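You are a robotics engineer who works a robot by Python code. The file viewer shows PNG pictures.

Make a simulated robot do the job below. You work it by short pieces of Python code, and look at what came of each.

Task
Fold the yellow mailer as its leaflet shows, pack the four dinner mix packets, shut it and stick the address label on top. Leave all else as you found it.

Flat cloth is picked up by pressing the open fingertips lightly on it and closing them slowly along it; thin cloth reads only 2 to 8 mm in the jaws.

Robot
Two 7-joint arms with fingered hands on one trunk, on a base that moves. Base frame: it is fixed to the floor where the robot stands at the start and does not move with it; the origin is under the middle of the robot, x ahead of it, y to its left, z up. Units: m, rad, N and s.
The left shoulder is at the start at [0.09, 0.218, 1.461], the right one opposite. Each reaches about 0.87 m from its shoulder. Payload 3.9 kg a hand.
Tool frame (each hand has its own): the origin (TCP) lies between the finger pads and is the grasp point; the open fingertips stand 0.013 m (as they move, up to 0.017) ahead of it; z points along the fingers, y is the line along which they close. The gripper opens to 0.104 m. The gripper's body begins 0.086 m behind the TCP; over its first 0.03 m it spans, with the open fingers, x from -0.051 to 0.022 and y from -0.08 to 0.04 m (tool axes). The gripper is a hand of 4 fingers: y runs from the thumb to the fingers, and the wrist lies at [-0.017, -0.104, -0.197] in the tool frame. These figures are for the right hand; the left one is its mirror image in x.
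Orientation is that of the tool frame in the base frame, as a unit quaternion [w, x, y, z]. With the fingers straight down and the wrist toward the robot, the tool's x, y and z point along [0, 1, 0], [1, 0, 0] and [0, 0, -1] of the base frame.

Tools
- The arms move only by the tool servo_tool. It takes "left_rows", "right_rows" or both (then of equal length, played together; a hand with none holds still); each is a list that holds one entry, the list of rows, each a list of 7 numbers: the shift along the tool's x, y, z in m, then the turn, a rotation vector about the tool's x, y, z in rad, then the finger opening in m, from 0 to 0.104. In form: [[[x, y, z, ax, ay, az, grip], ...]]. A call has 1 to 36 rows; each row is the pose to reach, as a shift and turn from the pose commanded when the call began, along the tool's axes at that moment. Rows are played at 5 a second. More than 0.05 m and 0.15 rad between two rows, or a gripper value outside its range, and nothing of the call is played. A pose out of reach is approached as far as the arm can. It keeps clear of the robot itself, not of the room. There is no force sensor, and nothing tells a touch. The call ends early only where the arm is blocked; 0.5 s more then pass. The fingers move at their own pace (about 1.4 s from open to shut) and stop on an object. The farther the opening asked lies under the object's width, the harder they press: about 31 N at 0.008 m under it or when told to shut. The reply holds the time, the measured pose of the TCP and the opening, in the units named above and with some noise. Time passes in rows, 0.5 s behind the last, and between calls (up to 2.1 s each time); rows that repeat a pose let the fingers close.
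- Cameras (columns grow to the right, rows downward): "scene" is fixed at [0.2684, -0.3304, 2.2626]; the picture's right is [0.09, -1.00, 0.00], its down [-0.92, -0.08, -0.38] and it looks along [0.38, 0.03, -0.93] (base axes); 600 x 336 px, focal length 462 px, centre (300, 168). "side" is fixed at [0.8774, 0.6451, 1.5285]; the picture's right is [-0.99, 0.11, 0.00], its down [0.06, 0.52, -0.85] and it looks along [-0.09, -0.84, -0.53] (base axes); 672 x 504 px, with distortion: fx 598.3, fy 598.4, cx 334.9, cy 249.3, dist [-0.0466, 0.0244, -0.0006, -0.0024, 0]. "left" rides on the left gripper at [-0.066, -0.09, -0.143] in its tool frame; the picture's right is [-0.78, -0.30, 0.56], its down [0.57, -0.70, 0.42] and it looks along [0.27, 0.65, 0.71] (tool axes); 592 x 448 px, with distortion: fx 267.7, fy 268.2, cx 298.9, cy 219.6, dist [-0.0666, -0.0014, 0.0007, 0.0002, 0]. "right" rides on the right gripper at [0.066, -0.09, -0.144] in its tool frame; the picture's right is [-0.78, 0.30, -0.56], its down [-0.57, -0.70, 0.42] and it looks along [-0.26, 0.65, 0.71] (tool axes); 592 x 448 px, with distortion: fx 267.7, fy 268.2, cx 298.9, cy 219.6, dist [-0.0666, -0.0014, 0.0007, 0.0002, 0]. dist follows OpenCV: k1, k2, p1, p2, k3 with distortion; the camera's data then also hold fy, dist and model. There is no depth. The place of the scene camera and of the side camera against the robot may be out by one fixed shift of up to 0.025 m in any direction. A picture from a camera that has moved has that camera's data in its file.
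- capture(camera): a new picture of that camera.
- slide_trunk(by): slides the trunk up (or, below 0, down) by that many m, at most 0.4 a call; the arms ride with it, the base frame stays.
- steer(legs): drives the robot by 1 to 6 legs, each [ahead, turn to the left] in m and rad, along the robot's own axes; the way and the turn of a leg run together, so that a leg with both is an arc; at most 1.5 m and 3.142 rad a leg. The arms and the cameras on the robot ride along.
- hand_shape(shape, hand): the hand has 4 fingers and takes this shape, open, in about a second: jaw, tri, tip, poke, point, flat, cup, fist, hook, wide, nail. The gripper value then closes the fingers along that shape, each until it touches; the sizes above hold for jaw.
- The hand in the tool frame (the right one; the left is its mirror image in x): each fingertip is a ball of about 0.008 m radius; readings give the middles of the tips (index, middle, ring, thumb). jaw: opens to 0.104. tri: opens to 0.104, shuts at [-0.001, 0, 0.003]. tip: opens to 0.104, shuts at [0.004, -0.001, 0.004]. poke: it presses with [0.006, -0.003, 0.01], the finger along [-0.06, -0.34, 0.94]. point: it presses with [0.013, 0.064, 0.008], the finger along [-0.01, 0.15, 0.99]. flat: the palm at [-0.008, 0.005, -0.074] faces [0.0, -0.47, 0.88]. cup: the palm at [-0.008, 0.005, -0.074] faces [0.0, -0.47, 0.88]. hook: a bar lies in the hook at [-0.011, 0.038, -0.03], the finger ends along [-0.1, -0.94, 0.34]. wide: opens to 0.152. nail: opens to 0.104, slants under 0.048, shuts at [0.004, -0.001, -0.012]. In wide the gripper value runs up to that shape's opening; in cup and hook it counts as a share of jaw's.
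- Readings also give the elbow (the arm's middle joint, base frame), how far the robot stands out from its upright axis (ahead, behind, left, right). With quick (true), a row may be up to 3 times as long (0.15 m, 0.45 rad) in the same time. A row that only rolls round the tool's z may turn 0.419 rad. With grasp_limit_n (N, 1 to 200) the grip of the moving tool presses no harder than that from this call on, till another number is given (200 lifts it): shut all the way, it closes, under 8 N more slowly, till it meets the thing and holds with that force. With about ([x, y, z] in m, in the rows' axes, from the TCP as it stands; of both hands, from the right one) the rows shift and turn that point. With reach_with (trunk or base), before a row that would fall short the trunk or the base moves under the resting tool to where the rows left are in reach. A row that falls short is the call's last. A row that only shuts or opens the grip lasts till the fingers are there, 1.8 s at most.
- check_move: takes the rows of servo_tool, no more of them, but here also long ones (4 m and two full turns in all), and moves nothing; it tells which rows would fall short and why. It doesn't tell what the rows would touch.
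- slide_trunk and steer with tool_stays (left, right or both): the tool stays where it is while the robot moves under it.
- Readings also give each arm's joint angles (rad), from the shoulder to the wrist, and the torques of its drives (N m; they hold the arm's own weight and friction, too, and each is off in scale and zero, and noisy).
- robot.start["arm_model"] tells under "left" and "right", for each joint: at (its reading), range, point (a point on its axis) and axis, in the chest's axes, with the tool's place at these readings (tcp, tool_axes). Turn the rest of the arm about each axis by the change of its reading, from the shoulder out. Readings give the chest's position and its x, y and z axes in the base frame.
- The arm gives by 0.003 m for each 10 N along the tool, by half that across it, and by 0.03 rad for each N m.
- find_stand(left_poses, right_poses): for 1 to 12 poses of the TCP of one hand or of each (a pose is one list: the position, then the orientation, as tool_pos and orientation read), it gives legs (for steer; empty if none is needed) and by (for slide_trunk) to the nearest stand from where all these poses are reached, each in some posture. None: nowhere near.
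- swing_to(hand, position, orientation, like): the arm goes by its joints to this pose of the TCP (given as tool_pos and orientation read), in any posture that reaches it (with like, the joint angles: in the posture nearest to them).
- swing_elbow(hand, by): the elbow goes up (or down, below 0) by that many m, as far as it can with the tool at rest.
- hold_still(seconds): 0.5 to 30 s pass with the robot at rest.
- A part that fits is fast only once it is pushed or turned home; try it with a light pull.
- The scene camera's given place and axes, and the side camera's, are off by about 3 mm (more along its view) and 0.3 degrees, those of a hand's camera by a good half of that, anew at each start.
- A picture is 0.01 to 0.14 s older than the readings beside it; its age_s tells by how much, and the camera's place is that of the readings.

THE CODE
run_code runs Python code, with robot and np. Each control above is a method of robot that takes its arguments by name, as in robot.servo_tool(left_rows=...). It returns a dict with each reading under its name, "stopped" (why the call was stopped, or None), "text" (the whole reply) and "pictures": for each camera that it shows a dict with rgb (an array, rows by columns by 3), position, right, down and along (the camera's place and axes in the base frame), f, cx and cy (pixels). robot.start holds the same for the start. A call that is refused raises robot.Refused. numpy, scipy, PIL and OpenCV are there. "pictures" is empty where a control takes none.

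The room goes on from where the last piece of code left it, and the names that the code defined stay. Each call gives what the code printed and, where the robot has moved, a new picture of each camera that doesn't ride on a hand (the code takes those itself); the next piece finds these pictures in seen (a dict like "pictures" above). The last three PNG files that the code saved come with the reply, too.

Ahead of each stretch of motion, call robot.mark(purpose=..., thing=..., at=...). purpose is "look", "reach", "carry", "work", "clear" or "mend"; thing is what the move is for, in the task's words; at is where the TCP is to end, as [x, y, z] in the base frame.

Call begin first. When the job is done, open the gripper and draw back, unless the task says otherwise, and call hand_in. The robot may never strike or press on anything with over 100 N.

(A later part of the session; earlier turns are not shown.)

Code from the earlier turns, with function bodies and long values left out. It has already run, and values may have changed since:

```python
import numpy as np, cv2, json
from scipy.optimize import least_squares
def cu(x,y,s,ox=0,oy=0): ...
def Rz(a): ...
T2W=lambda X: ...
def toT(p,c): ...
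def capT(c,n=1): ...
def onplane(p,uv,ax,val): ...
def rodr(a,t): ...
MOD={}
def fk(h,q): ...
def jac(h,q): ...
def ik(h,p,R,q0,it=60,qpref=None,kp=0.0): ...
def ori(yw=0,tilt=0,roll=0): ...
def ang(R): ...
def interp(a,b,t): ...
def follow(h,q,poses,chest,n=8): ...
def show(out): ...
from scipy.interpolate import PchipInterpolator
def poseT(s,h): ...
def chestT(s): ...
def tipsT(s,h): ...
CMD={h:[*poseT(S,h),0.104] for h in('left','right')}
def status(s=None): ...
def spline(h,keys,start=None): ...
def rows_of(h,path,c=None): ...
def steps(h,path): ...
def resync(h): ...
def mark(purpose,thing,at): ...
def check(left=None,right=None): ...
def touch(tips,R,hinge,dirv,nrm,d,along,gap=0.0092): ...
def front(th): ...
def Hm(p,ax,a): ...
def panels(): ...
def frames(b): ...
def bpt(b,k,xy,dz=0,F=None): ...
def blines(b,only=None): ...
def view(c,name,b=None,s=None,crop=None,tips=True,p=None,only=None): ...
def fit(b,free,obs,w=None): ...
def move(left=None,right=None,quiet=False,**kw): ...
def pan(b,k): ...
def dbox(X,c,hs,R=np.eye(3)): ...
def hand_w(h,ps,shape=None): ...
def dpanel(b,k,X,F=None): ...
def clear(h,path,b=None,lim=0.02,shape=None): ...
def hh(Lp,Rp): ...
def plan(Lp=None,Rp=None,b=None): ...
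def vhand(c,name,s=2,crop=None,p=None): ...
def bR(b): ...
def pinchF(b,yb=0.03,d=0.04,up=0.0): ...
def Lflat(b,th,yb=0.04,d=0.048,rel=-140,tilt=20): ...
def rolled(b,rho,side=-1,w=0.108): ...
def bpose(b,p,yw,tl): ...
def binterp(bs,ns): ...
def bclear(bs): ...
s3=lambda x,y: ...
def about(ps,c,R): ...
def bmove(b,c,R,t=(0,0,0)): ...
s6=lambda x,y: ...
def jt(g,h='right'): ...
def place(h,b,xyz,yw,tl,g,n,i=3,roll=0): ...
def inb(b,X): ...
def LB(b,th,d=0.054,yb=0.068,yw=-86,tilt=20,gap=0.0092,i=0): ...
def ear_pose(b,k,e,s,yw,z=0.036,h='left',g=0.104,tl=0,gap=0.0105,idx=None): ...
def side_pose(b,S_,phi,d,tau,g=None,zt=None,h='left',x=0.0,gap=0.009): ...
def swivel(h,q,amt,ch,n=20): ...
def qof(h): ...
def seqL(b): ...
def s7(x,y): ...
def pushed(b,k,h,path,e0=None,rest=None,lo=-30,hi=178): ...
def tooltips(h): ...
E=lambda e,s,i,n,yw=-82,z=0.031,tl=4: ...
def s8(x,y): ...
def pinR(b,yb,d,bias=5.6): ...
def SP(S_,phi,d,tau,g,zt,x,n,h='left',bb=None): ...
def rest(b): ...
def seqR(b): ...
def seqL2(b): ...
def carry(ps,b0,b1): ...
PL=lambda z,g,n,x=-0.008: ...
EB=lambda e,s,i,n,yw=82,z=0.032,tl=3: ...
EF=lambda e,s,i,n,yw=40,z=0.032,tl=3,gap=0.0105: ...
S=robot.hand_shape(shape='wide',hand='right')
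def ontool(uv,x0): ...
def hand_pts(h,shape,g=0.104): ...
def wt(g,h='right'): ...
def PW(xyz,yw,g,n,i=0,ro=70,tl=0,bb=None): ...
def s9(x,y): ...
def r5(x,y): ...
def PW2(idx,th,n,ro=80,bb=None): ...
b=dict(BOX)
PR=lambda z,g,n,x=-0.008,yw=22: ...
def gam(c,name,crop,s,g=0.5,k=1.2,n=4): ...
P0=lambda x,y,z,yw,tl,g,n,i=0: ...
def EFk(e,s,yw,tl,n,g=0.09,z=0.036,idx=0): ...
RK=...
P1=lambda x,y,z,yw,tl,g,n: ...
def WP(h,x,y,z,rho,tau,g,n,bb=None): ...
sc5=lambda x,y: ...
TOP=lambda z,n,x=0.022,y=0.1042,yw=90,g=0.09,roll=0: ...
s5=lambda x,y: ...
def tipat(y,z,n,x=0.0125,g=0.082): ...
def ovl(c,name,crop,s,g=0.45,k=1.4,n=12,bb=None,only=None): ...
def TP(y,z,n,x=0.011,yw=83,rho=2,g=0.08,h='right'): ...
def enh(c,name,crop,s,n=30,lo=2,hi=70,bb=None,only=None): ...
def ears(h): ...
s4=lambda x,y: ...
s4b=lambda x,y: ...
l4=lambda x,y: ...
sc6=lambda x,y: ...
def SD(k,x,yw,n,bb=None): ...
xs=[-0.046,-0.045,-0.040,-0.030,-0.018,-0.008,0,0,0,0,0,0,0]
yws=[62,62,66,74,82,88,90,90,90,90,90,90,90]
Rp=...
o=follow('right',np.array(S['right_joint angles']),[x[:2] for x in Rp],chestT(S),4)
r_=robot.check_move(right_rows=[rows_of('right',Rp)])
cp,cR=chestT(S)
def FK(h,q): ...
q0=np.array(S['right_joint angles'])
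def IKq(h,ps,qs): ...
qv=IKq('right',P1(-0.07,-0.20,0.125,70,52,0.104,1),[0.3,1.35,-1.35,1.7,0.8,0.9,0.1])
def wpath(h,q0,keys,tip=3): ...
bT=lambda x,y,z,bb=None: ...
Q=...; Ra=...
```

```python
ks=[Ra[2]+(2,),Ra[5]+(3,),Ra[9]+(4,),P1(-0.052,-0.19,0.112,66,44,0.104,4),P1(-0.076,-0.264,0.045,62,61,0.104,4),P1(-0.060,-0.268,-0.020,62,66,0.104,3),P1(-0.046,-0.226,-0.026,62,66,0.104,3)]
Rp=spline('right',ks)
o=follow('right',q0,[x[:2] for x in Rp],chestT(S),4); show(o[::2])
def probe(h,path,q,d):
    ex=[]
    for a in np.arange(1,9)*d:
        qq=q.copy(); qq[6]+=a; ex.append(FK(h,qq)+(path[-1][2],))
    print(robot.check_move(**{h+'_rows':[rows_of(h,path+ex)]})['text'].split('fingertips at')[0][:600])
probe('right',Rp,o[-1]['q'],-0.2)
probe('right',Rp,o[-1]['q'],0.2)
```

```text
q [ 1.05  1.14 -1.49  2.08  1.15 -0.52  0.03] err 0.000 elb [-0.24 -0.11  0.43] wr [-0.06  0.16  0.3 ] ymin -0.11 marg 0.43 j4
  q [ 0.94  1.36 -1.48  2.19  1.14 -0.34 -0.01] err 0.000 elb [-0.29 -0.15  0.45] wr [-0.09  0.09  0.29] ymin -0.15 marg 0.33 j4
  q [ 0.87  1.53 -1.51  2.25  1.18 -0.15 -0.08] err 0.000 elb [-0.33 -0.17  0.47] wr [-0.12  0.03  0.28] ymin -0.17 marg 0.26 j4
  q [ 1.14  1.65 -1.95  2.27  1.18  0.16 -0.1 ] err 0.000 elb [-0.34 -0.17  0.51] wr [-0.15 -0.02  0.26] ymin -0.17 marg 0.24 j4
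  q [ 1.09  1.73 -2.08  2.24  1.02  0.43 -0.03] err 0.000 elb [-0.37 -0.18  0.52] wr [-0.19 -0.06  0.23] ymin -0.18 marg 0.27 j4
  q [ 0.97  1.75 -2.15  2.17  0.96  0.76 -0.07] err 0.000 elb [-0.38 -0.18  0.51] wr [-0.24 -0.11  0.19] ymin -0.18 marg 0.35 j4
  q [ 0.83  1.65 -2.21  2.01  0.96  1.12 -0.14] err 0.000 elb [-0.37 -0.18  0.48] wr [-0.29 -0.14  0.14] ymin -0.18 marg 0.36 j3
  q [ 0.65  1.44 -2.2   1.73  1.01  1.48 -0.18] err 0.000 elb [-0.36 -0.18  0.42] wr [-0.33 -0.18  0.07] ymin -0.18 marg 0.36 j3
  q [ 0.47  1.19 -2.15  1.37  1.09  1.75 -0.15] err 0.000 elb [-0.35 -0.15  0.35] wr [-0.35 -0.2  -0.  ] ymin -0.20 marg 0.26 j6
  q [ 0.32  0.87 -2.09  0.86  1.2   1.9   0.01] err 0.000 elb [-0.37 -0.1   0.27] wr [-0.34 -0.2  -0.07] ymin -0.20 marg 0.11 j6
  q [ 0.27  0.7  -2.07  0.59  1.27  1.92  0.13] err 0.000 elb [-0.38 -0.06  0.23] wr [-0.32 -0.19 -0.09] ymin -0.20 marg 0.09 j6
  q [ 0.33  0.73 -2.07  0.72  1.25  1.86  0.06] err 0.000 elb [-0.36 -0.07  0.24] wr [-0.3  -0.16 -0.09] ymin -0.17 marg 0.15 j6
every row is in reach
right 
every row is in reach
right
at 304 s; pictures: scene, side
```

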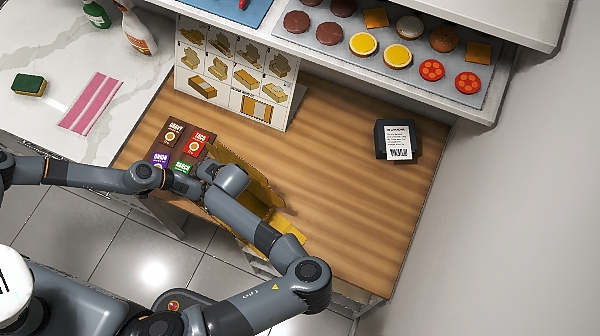

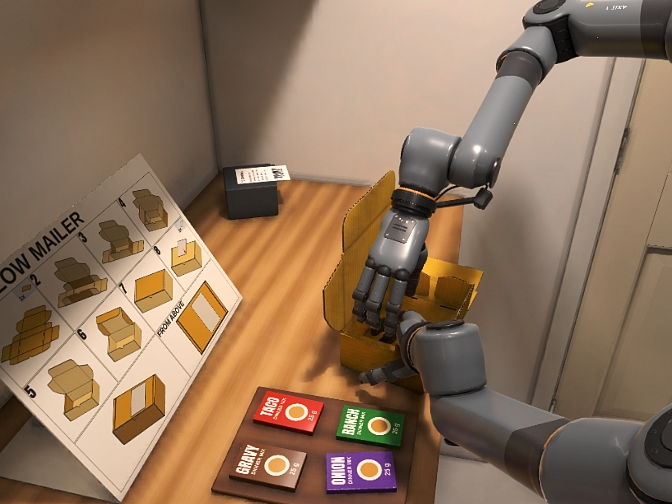

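```python
up=lambda ps,d:(ps[0]+np.array(d),)+tuple(ps[1:3])
ks=[up(Ra[1],(0.002,0.004,0.016))+(2,),up(Ra[3],(0,0,0.014))+(2,),up(Ra[5],(0,0,0.006))+(2,),Ra[9]+(4,),P1(-0.052,-0.19,0.112,66,44,0.104,4),P1(-0.076,-0.264,0.045,62,61,0.104,4),P1(-0.060,-0.268,-0.020,62,66,0.104,3),P1(-0.046,-0.226,-0.026,62,66,0.104,3)]
Rp=spline('right',ks)
p,R,g=CMD['left'][:3]
Lk=[(p,R,g,3),WP('left',0.0,0.104,0.062,36,-2,0.056,3),place('left',b,(-0.004,0.062,0.098),-68,8,0.07,6,1,roll=0),place('left',b,(-0.004,0.03,0.088),-28,0,0.09,6,1),PL(0.035,0.084,3),PL(0.016,0.078,3)]
Lp=spline('left',Lk)
plan(Lp,Rp,b)
o=follow('right',q0,[x[:2] for x in Rp],chestT(S),4); show(o[3:12:2]); probe('right',Rp,o[-1]['q'],-0.3)
```

```text
left n 24 steps [0.023 0.15 ]
  err 0.000 ymin 0.32 marg 0.43
  q [ 1.31  0.6  -2.01  1.89  0.29 -0.79  1.67] err 0.000 elb [-0.18  0.63  0.41] wr [-0.15  0.34  0.22] ymin 0.32 marg 0.56 j3
right n 24 steps [0.033 0.089]
  err 0.000 ymin -0.20 marg 0.07
  q [ 0.33  0.73 -2.06  0.72  1.25  1.85  0.06] err 0.000 elb [-0.36 -0.07  0.24] wr [-0.3  -0.16 -0.09] ymin -0.16 marg 0.15 j6
every row is in reach
left 
  left near: table 8mm(itip@23), base 5mm(itip@23), F 5mm(imcp@0), eFL 10mm(palm@0), SL 8mm(palm@0), rL 7mm(imcp@0), IL 7mm(imcp@0)
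  right near: table 6mm(rtip@23), IR 8mm(md@23)
  hand-hand (np.float64(0.001), 'rmcp', 'itip', 1)
  q [ 0.97  1.39 -1.48  2.22  1.19 -0.36 -0.03] err 0.000 elb [-0.29 -0.15  0.46] wr [-0.09  0.09  0.3 ] ymin -0.15 marg 0.30 j4
  q [ 0.88  1.55 -1.51  2.26  1.21 -0.16 -0.09] err 0.000 elb [-0.33 -0.17  0.48] wr [-0.12  0.03  0.28] ymin -0.17 marg 0.25 j4
  q [ 1.19  1.65 -2.    2.28  1.21  0.17 -0.11] err 0.000 elb [-0.34 -0.17  0.51] wr [-0.15 -0.02  0.26] ymin -0.17 marg 0.24 j4
  q [ 1.14  1.73 -2.13  2.24  1.03  0.44 -0.04] err 0.000 elb [-0.37 -0.18  0.52] wr [-0.19 -0.06  0.23] ymin -0.18 marg 0.27 j4
  q [ 1.02  1.74 -2.21  2.16  0.97  0.77 -0.08] err 0.000 elb [-0.38 -0.18  0.51] wr [-0.24 -0.11  0.19] ymin -0.18 marg 0.35 j4
every row is in reach
right
at 304 s; pictures: scene, side
```

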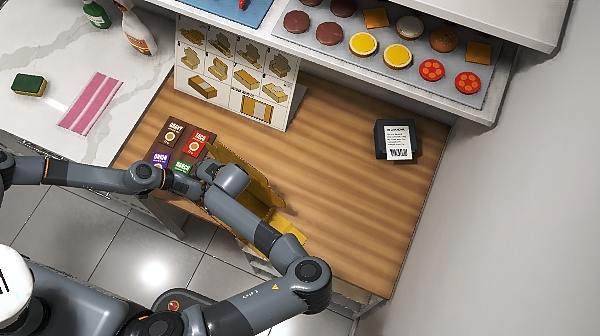

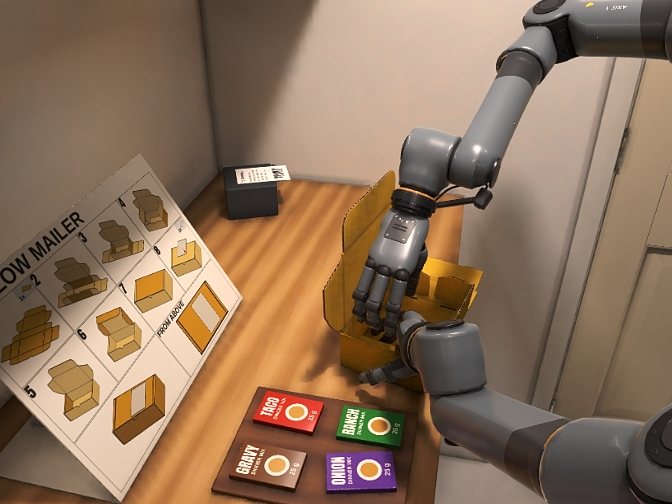

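```python
ks[0]=up(Ra[0],(0.004,0.002,0.022))+(2,); ks[1]=up(Ra[3],(0,0,0.018))+(3,)
Rp=spline('right',ks)
Lk=[(p,R,g,4),WP('left',0.0,0.104,0.062,34,-2,0.056,3),place('left',b,(-0.004,0.062,0.098),-72,7,0.07,6,1,roll=0),place('left',b,(-0.004,0.03,0.088),-32,0,0.09,6,1),PL(0.035,0.084,3),PL(0.014,0.078,3)]
Lp=spline('left',Lk)
plan(Lp,Rp,b)
if max(steps('left',Lp)[1],steps('right',Rp)[1])<0.149:
    mark('reach','mailer right side flap',Rp[-1][0])
    r=move(Lp,Rp)
    view('right','o1.png',b,2,None)
    view('side','o2.png',b,3,(280,150,560,420))
```

```text
left n 25 steps [0.023 0.139]
  err 0.000 ymin 0.32 marg 0.39
  q [ 1.35  0.59 -2.04  1.89  0.28 -0.77  1.72] err 0.000 elb [-0.18  0.63  0.42] wr [-0.15  0.34  0.22] ymin 0.32 marg 0.52 j3
right n 25 steps [0.033 0.089]
  err 0.000 ymin -0.20 marg 0.07
  q [ 0.32  0.73 -2.06  0.72  1.25  1.85  0.06] err 0.000 elb [-0.36 -0.07  0.24] wr [-0.3  -0.16 -0.09] ymin -0.16 marg 0.15 j6
every row is in reach
left 
  left near: table 6mm(itip@24), base 3mm(itip@24), F 5mm(imcp@0), eFL 10mm(palm@0), SL 8mm(palm@0), rL 7mm(imcp@0), IL 7mm(imcp@0)
  right near: table 6mm(rtip@24), IR 8mm(md@24)
  hand-hand (np.float64(0.006), 'rmcp', 'itip', 2)
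t 309.6 stopped None chest [-0.529  0.319  0.464]
left jaw [-0.0855  0.2725  0.0202] [-34.3  -3.    0. ] w 0.0761 dev [ 0.6 -0.8 -0.3] [ 0. -0. -0.] elb [-0.18  0.62  0.43] q [1.367, 0.572, -2.065, 1.88, 0.276, -0.757, 1.754]
   tips [[-0.0567, 0.2389, 0.0138], [-0.0422, 0.2564, 0.014], [-0.0278, 0.274, 0.0182], [-0.12, 0.2967, 0.0185]]
right wide [-0.1668  0.0112 -0.0791] [47.9 65.9 -0.1] w 0.0996 dev [-0.4 -0.6  0.1] [-0.1  0.1  0.1] elb [-0.38 -0.07  0.24] q [0.264, 0.73, -1.904, 0.682, 1.121, 1.815, 0.093]
   tips [[-0.1578, 0.0391, -0.0283], [-0.1406, 0.024, -0.0274], [-0.1227, 0.007, -0.0241], [-0.1814, -0.0066, -0.1345]]
at 310 s; pictures: scene, side, o1.png, o2.png
```

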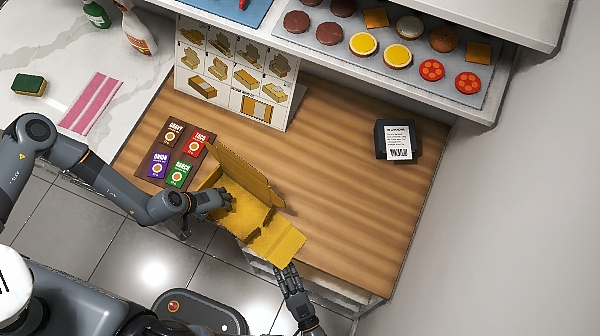

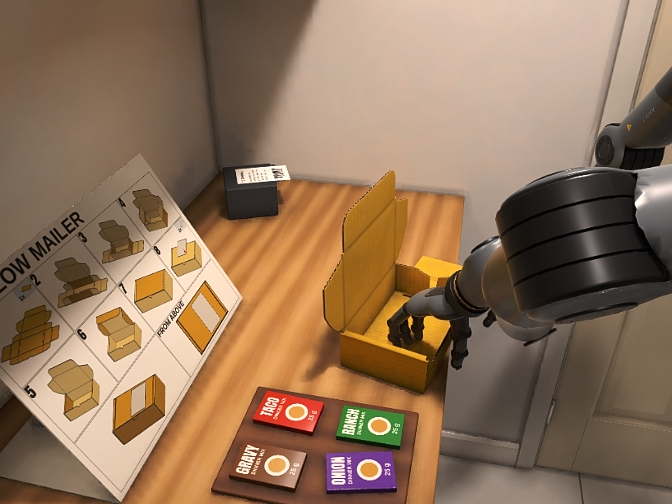

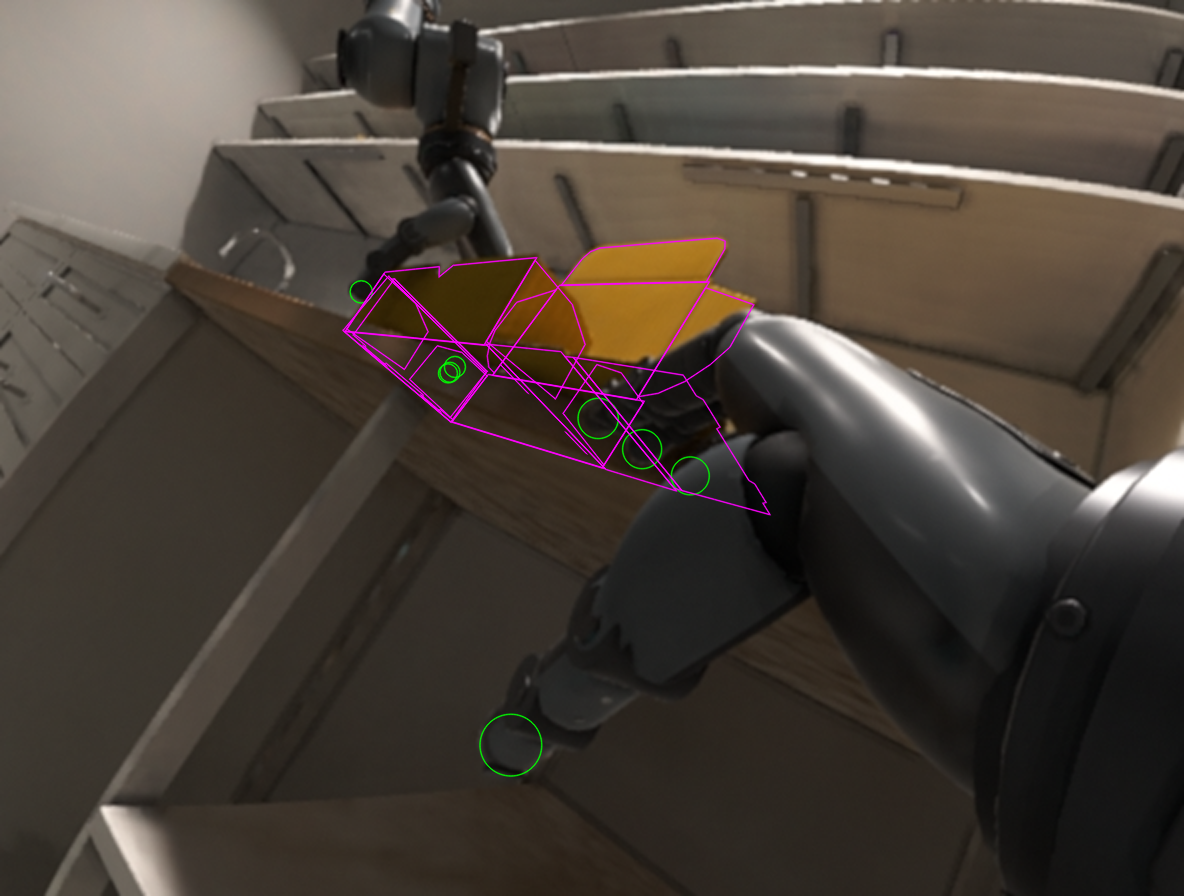

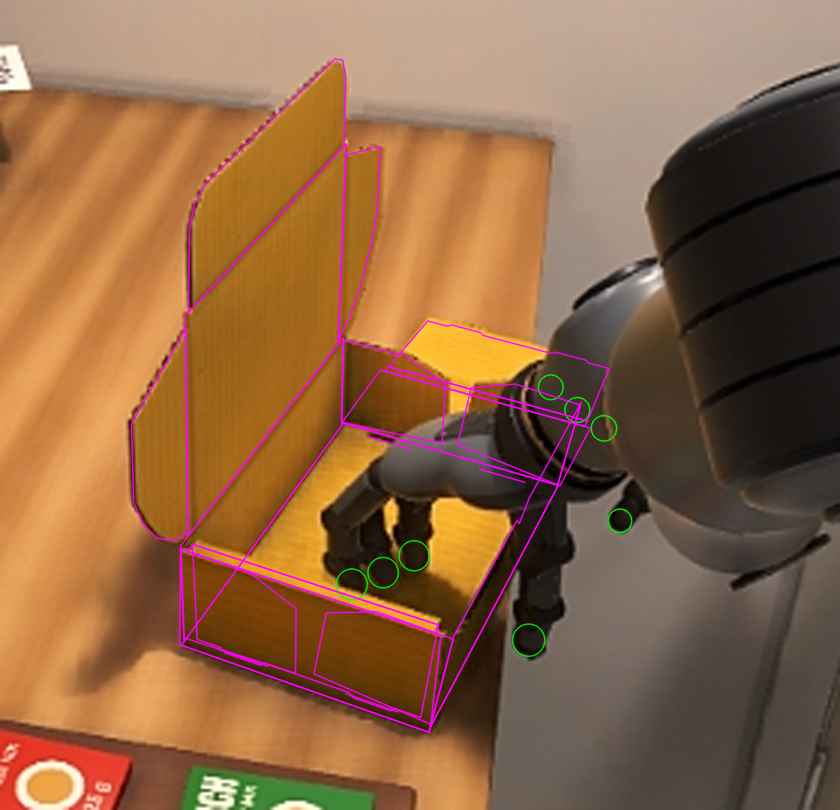

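```python
for g in (0.066,0.06,0.056,0.052):
    ps=PL(0.011,g,1); N,X,r_=hand_w('left',ps[:3]); print(g,[(Fa,round((dpanel(dict(b,F=Fa),'F',X)-r_).min()*1000,1)) for Fa in (84,87,90)])
def SL_(S_,phi,d,zt,rho,xt,n,h='right',gap=0.009,bb=None):
    """thumb on the outer wall, index on the inner wall, hand leaning forward by rho"""
    bb=bb or b; s='L' if h=='left' else 'R'; sg=1 if h=='left' else -1
    b_=dict(bb,**{'S'+s:S_,'r'+s:phi/2,'I'+s:phi/2}); h1,dv,nr,_=pan(b_,'I'+s); h2,d2,n2,_=pan(b_,'S'+s); Xb=bR(bb)[:,0]
    t=h2+zt*d2+gap*n2+xt*Xb
    def pose(v):
        R=WP(h,0,0,0,rho,v[0],v[1],1,bb)[1]; J=jt(v[1],h); return t-R@J[3],R,J
    def res(v):
        p,R,J=pose(v); P=p+J[:3]@R.T; return [((P-h1)@nr).min()-gap,(P[0]-h1)@dv-d]
    v=least_squares(res,[10,0.04],x_scale=[1,0.001]).x; p,R,J=pose(v)
    return (p,R,float(v[1]),n),b_,v[0]
for a in [(90,92,0.048,0.034,6,-0.009),(90,120,0.048,0.033,16,-0.004),(91.5,146,0.049,0.030,28,0.002),(91,163,0.049,0.026,38,0.007),(90,178,0.048,0.022,46,0.011)]:
    ps,b_,tau=SL_(*a,2); print(a,round(tau,1),round(ps[2],4),inb(b,ps[0]).round(4),[inb(b,ps[0]+ps[1]@t).round(3).tolist() for t in jt(ps[2],'right')]); clear('right',[ps[:3]],dict(b_,F=88),lim=0.01); hh([PL(0.011,0.058,1)[:3]],[ps[:3]])
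```

```text
0.066 [(84, np.float64(4.2)), (87, np.float64(6.0)), (90, np.float64(8.2))]
0.06 [(84, np.float64(2.4)), (87, np.float64(3.9)), (90, np.float64(5.9))]
0.056 [(84, np.float64(1.5)), (87, np.float64(2.7)), (90, np.float64(3.5))]
0.052 [(84, np.float64(-1.8)), (87, np.float64(-1.0)), (90, np.float64(-0.3))]
(90, 92, 0.048, 0.034, 6, -0.009) 35.8 0.0584 [-0.0114 -0.0879  0.0591] [[-0.023, -0.055, 0.076], [-0.002, -0.055, 0.079], [0.019, -0.058, 0.084], [-0.009, -0.117, 0.036]]
  right near: eFR 1mm(ttip@0), eBR 8mm(ttip@0), SR -0mm(ttip@0), IR -0mm(itip@0)
  hand-hand (np.float64(0.037), 'ipip', 'mtip', 0)
(90, 120, 0.048, 0.033, 16, -0.004) 20.2 0.0475 [-0.0076 -0.0879  0.0474] [[-0.018, -0.057, 0.052], [0.001, -0.057, 0.057], [0.02, -0.058, 0.067], [-0.004, -0.117, 0.035]]
  right near: eFR 1mm(ttip@0), eBR 3mm(ttip@0), SR -0mm(ttip@0), IR -0mm(itip@0)
  hand-hand (np.float64(0.032), 'ipip', 'mtip', 0)
(91.5, 146, 0.049, 0.03, 28, 0.002) 4.4 0.0336 [ 0.     -0.0917  0.036 ] [[-0.007, -0.067, 0.03], [0.011, -0.067, 0.039], [0.027, -0.067, 0.052], [0.002, -0.116, 0.032]]
  right near: eFR 3mm(ttip@0), eBR -1mm(ttip@0), SR -0mm(ttip@0), IR -0mm(itip@0)
  hand-hand (np.float64(0.026), 'ip', 'mpip', 0)
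(91, 163, 0.049, 0.026, 38, 0.007) -1.8 0.0218 [ 0.0058 -0.0976  0.0297] [[0.002, -0.079, 0.021], [0.017, -0.079, 0.033], [0.031, -0.079, 0.048], [0.007, -0.117, 0.028]]
  right near: base 10mm(itip@0), eFR 6mm(ttip@0), eBR -2mm(ttip@0), SR -0mm(ttip@0), IR -0mm(itip@0)
  hand-hand (np.float64(0.025), 'ipip', 'mpip', 0)
(90, 178, 0.048, 0.022, 46, 0.011) -1.1 0.0097 [ 0.0092 -0.1041  0.0258] [[0.007, -0.091, 0.017], [0.02, -0.091, 0.031], [0.031, -0.091, 0.048], [0.011, -0.117, 0.024]]
  right near: table 9mm(itip@0), base 6mm(itip@0), F 2mm(imcp@0), eFR 6mm(palm@0), eBR -1mm(ttip@0), SR -0mm(ttip@0), rR 3mm(palm@0), IR -0mm(itip@0)
  hand-hand (np.float64(0.034), 'ipip', 'mpip', 0)
at 310 s; pictures: none, as the robot has not moved
```

```python
Lp=spline('left',[PL(0.007,0.064,2),PL(0.0015,0.052,2)])
ns=[0,3,3,3,3,3,3]
KS=[SD(k,x,yw,n) for k,x,yw,n in zip(RK[:7],xs,yws,ns)][1:]
Rp=[CMD['right'][:3]]*2+spline('right',[k[0] for k in KS])
plan(Lp,Rp,None)
clear('right',Rp,dict(b,SR=-20),lim=0.012)
```

```text
left n 20 steps [0.006 0.   ]
  err 0.000 ymin 0.32 marg 0.50
  q [ 1.35  0.53 -2.06  1.8   0.29 -0.73  1.75] err 0.000 elb [-0.17  0.61  0.42] wr [-0.14  0.33  0.21] ymin 0.32 marg 0.50 j3
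right n 20 steps [0.018 0.05 ]
  err 0.000 ymin -0.17 marg 0.19
  q [ 0.83  1.22 -1.97  1.51  0.69  1.29  0.23] err 0.000 elb [-0.29 -0.14  0.4 ] wr [-0.12 -0.09  0.1 ] ymin -0.14 marg 0.59 j3
every row is in reach
left 
  left near: table -7mm(itip@3)
  right near: table 6mm(rtip@3)
  hand-hand (np.float64(0.069), 'imcp', 'itip', 19)
  right near: table 6mm(rtip@3), IR 2mm(itip@0)
at 310 s; pictures: scene, side
```

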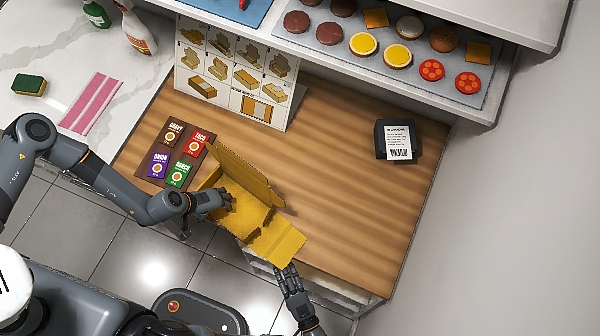

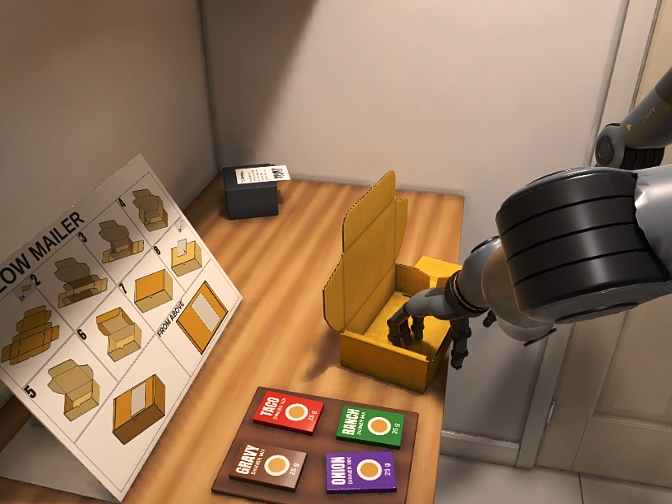

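```python
mark('work','mailer right side wall',Rp[-1][0])
r=move(Lp,Rp)
b.update(SR=91,rR=19,IR=19)
view('right','o1.png',b,2,None)
view('scene','o2.png',b,6,(180,130,330,280))
view('left','o3.png',b,2,None)
```

```text
t 314.1 stopped None chest [-0.53   0.318  0.462]
left jaw [-0.0737  0.2634  0.0151] [-34.1  -1.6  -0.2] w 0.051 dev [ 1.7 -2.5  7.8] [-0.9 -1.   0.2] elb [-0.17  0.62  0.42] q [1.347, 0.546, -2.046, 1.82, 0.267, -0.737, 1.751]
   tips [[-0.053, 0.2378, 0.0098], [-0.0415, 0.2549, 0.0107], [-0.0331, 0.275, 0.0135], [-0.1042, 0.2843, 0.0128]]
right wide [-0.0813  0.1275  0.0747] [75.6 56.4 -0.2] w 0.0931 dev [-3.7  1.8  1.3] [ 0.3 -0.2 -0.3] elb [-0.29 -0.14  0.4 ] q [0.85, 1.229, -1.997, 1.531, 0.702, 1.297, 0.218]
   tips [[-0.084, 0.1619, 0.1165], [-0.0625, 0.1566, 0.1169], [-0.0409, 0.1488, 0.1192], [-0.0884, 0.1017, 0.0294]]
at 314 s; pictures: scene, side, o1.png, o2.png, o3.png
```

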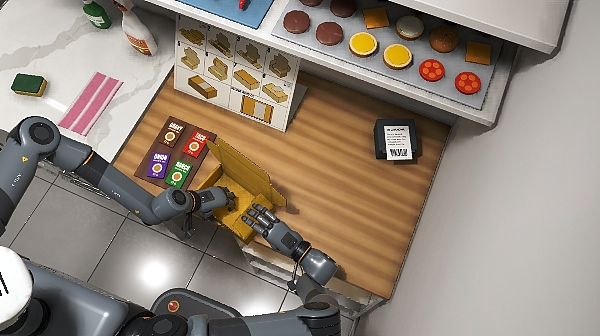

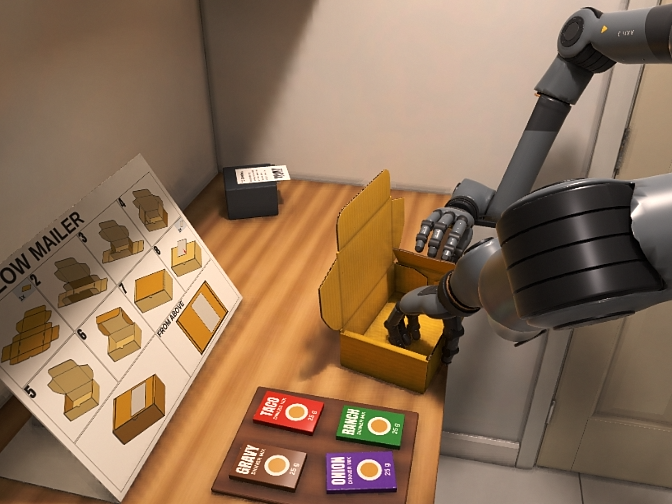

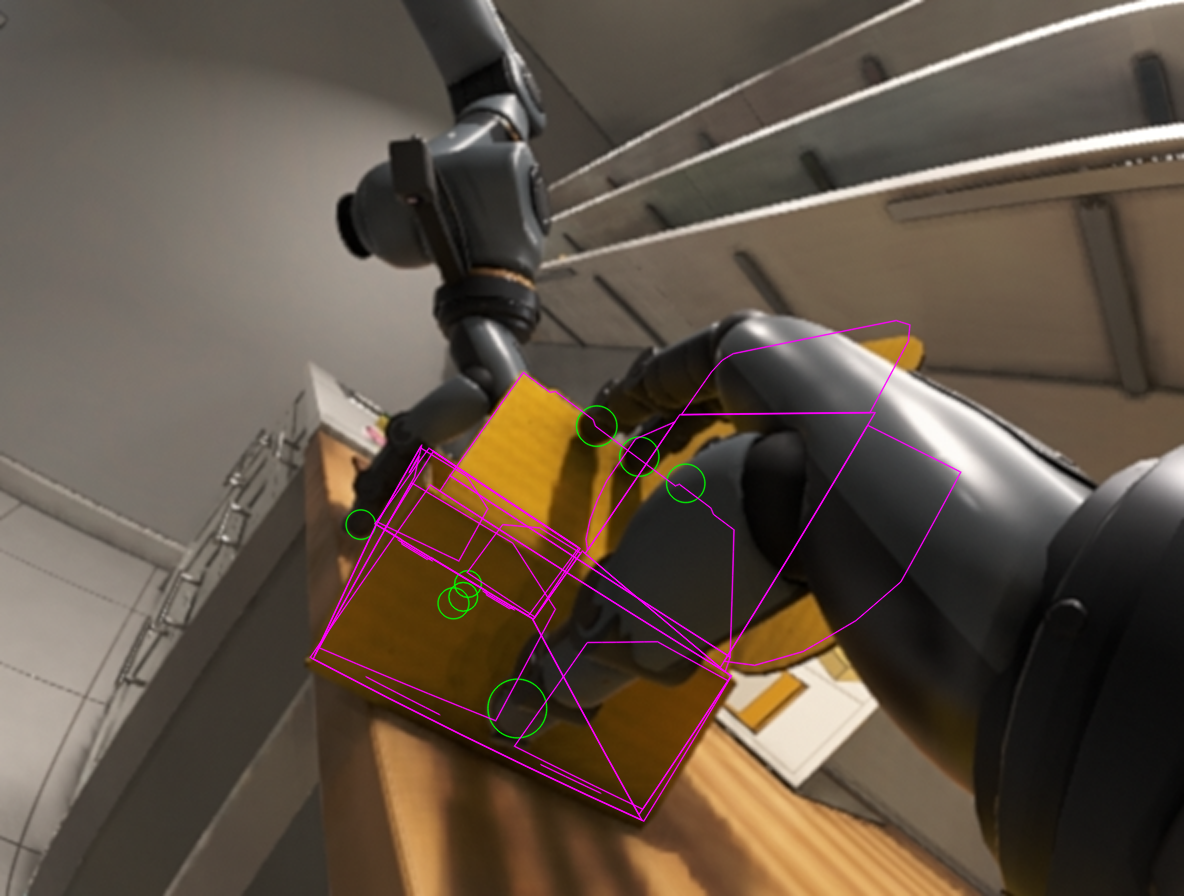

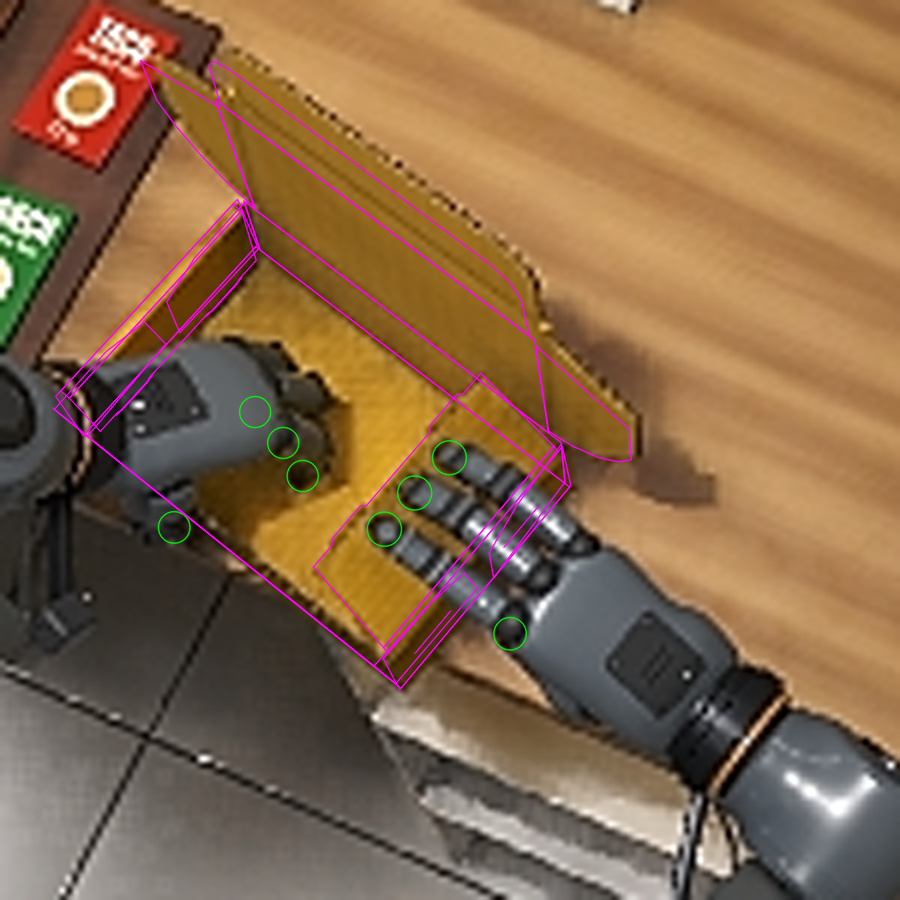

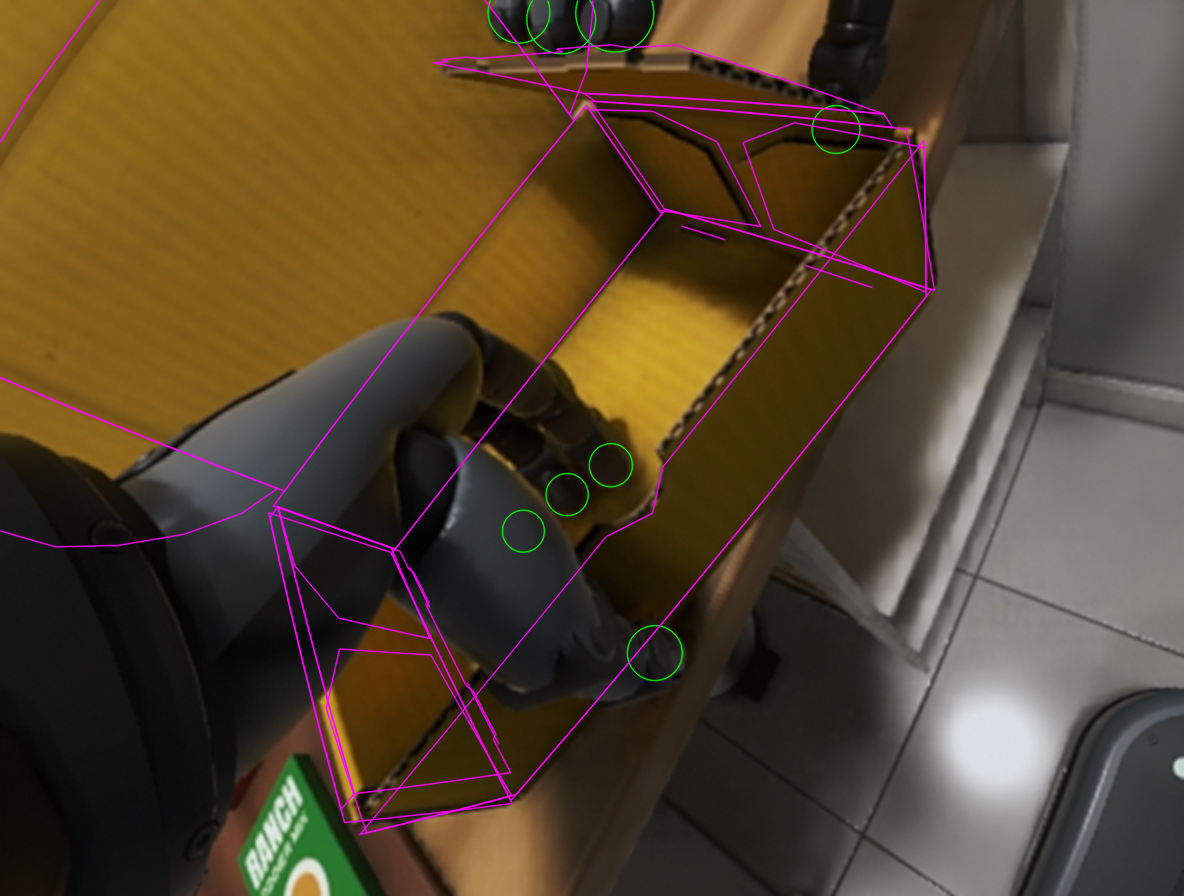

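```python
ovl('side','o1.png',(300,160,520,400),4,g=0.8,k=1.2,n=4)
ovl('left','o2.png',(200,0,480,160),4,g=0.6,k=1.3,n=8)
gam('left','o3.png',(260,20,380,130),8,g=0.6,k=1.3,n=12)
```

```text
at 314 s; pictures: o1.png, o2.png, o3.png
```

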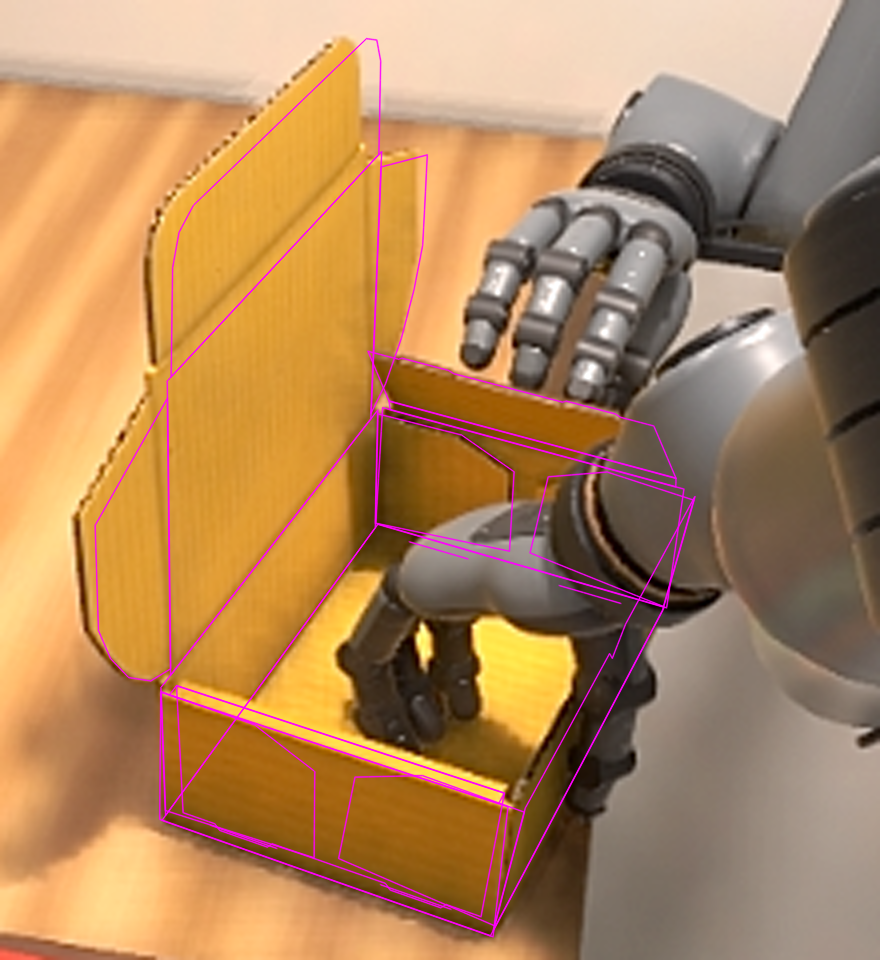

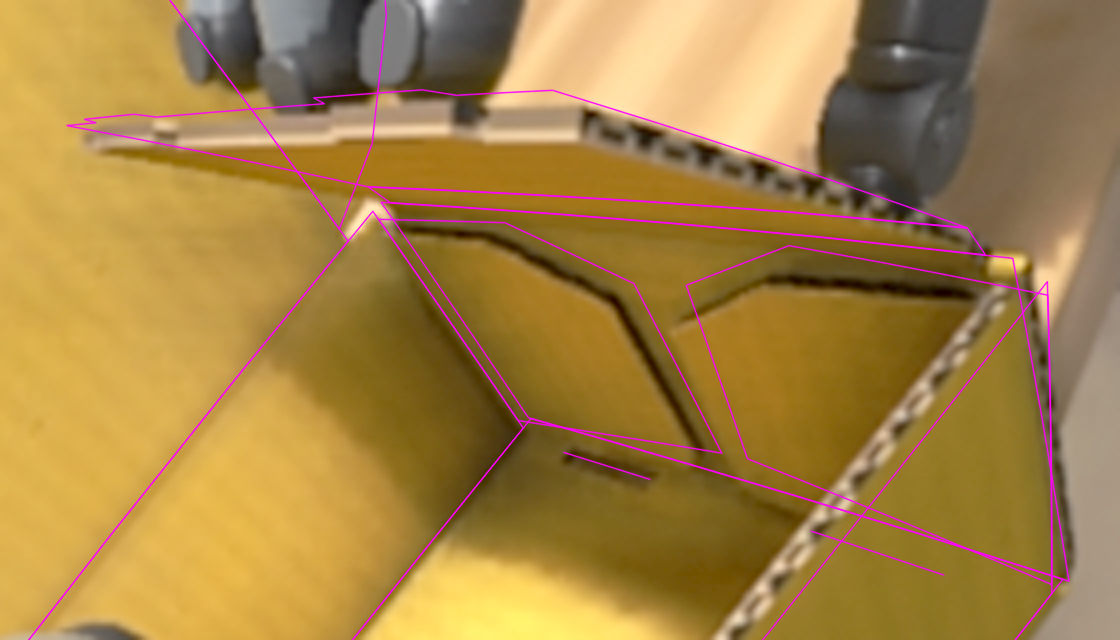

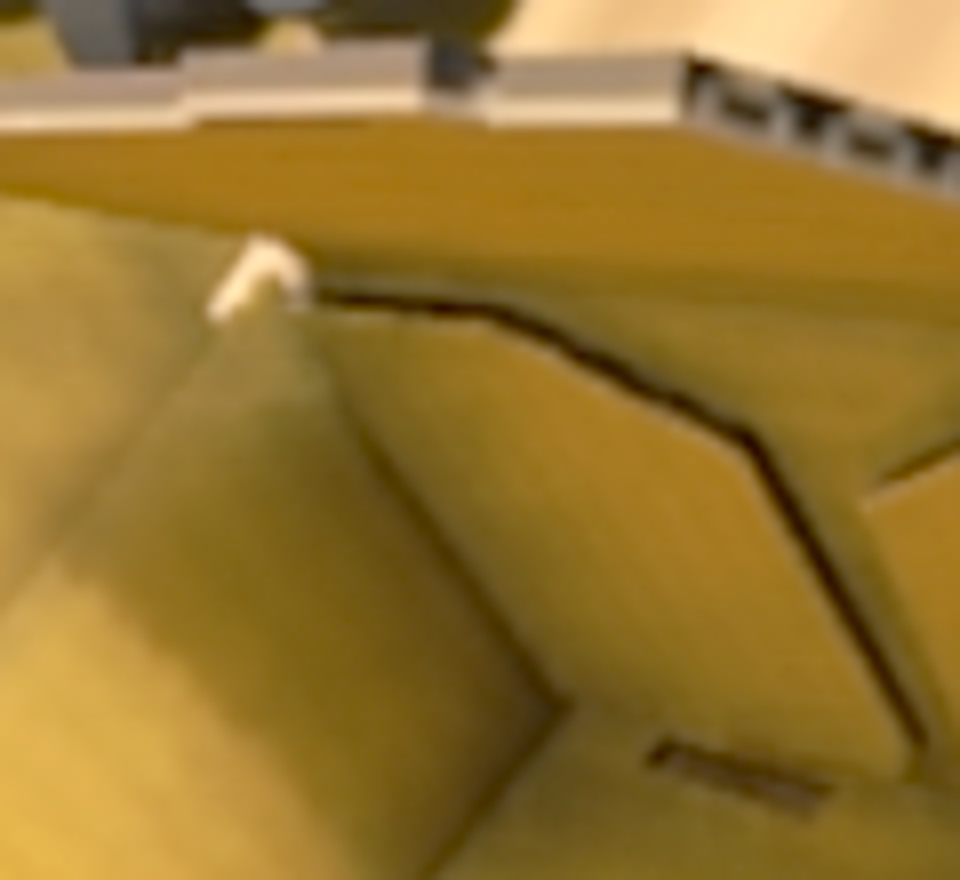

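```python
fit(b,['x','y','yaw','F','B'],[('side','SL',(0.0675,0.108),s4b(162,817)),('side','SL',(0.0675,0.171),s4b(162,694)),('side','SL',(-0.0675,0.108),s4b(494,937)),('side','lid',(0.258,0.097),s4b(150,370)),('side','lid',(0.258,-0.097),s4b(364,146)),
 ('left','F',(-0.129,-0.105),cu(1000,292,4,200,0)),('left','base',(-0.0665,-0.108),cu(1068,585,4,200,0)),('left','base',(0.0665,-0.105),cu(527,425,4,200,0))])
off=np.array([0.003,-0.001,-0.001])
sh=lambda ps,d=None:(ps[0]+(off if d is None else np.array(d)),)+tuple(ps[1:])
KS=[SP(*RK[7],0,3,h='right')]+[SL_(*a,n)[:2] for a,n in [((90,92,0.048,0.034,6,-0.009),3),((90,120,0.048,0.033,16,-0.004),3),((91.5,146,0.049,0.030,28,0.002),3),((91,163,0.049,0.026,38,0.007),3),((90,178,0.048,0.022,46,0.011),3)]]
Rp=spline('right',[sh(k[0]) for k in KS])
bs=binterp([b]+[k[1] for k in KS],[3]*6)
plan(None,Rp,bs)
```

```text
{'x': -0.0398, 'y': 0.2334, 'yaw': -14.6, 'F': 90.4, 'B': 85.3} res [0.6 0.5 0.4 1.5 0.6 3.3 0.3 1. ]
right n 18 steps [0.007 0.125]
  err 0.000 ymin -0.17 marg 0.38
  q [-0.25  0.88 -0.64  2.05 -0.06 -0.37 -0.39] err 0.000 elb [-0.49 -0.11  0.27] wr [-0.21  0.07  0.17] ymin -0.11 marg 0.46 j4
every row is in reach
right 
  right near: IR -2mm(itip@4), eFR 1mm(ttip@6), SR -0mm(ttip@12), eBR -2mm(ttip@12), rR 2mm(palm@17), base 5mm(itip@17), table 8mm(itip@17), F 2mm(imcp@17)
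  hand-hand (np.float64(0.025), 'ip', 'mpip', 12)
at 314 s; pictures: scene, side
```

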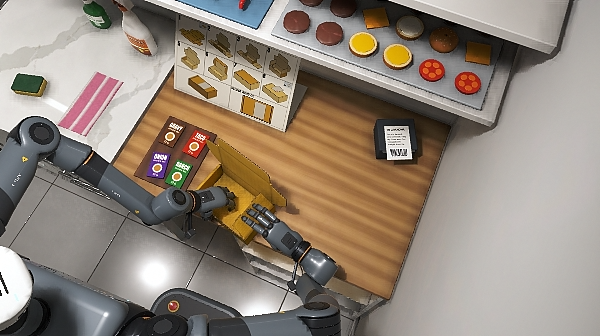

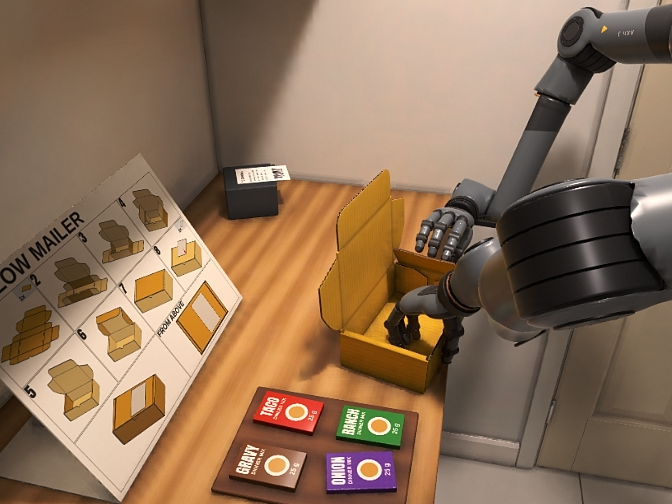

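```python
mark('work','mailer right inner wall',Rp[-1][0])
r=move(None,Rp)
b.update(SR=90,rR=89,IR=89,eFR=90,eBR=90)
ovl('left','o1.png',(200,0,480,200),4,g=0.6,k=1.3,n=6)
gam('left','o2.png',(260,20,480,170),5,g=0.5,k=1.3,n=12)
view('right','o3.png',b,2,None)
```

```text
t 318.4 stopped None chest [-0.531  0.319  0.463]
left jaw [-0.0742  0.2636  0.0152] [-34.2  -1.6  -0.2] w 0.0517 dev [ 1.2 -2.4  7.9] [-0.9 -1.   0.1] elb [-0.17  0.61  0.42] q [1.346, 0.541, -2.046, 1.813, 0.267, -0.735, 1.747]
   tips [[-0.0535, 0.2367, 0.0104], [-0.0395, 0.2531, 0.0103], [-0.0336, 0.275, 0.0136], [-0.1036, 0.2833, 0.0129]]
right wide [-0.0579  0.1307  0.0302] [ 74.3  -0.5 -46.3] w 0.0228 dev [-3.7  1.4  5.4] [ 0.2 -0.4 -0.2] elb [-0.49 -0.11  0.27] q [-0.267, 0.887, -0.637, 2.061, -0.082, -0.367, -0.365]
   tips [[-0.0561, 0.1509, 0.0217], [-0.0444, 0.1444, 0.0356], [-0.033, 0.1387, 0.0521], [-0.0605, 0.1147, 0.03]]
at 318 s; pictures: scene, side, o1.png, o2.png, o3.png
```

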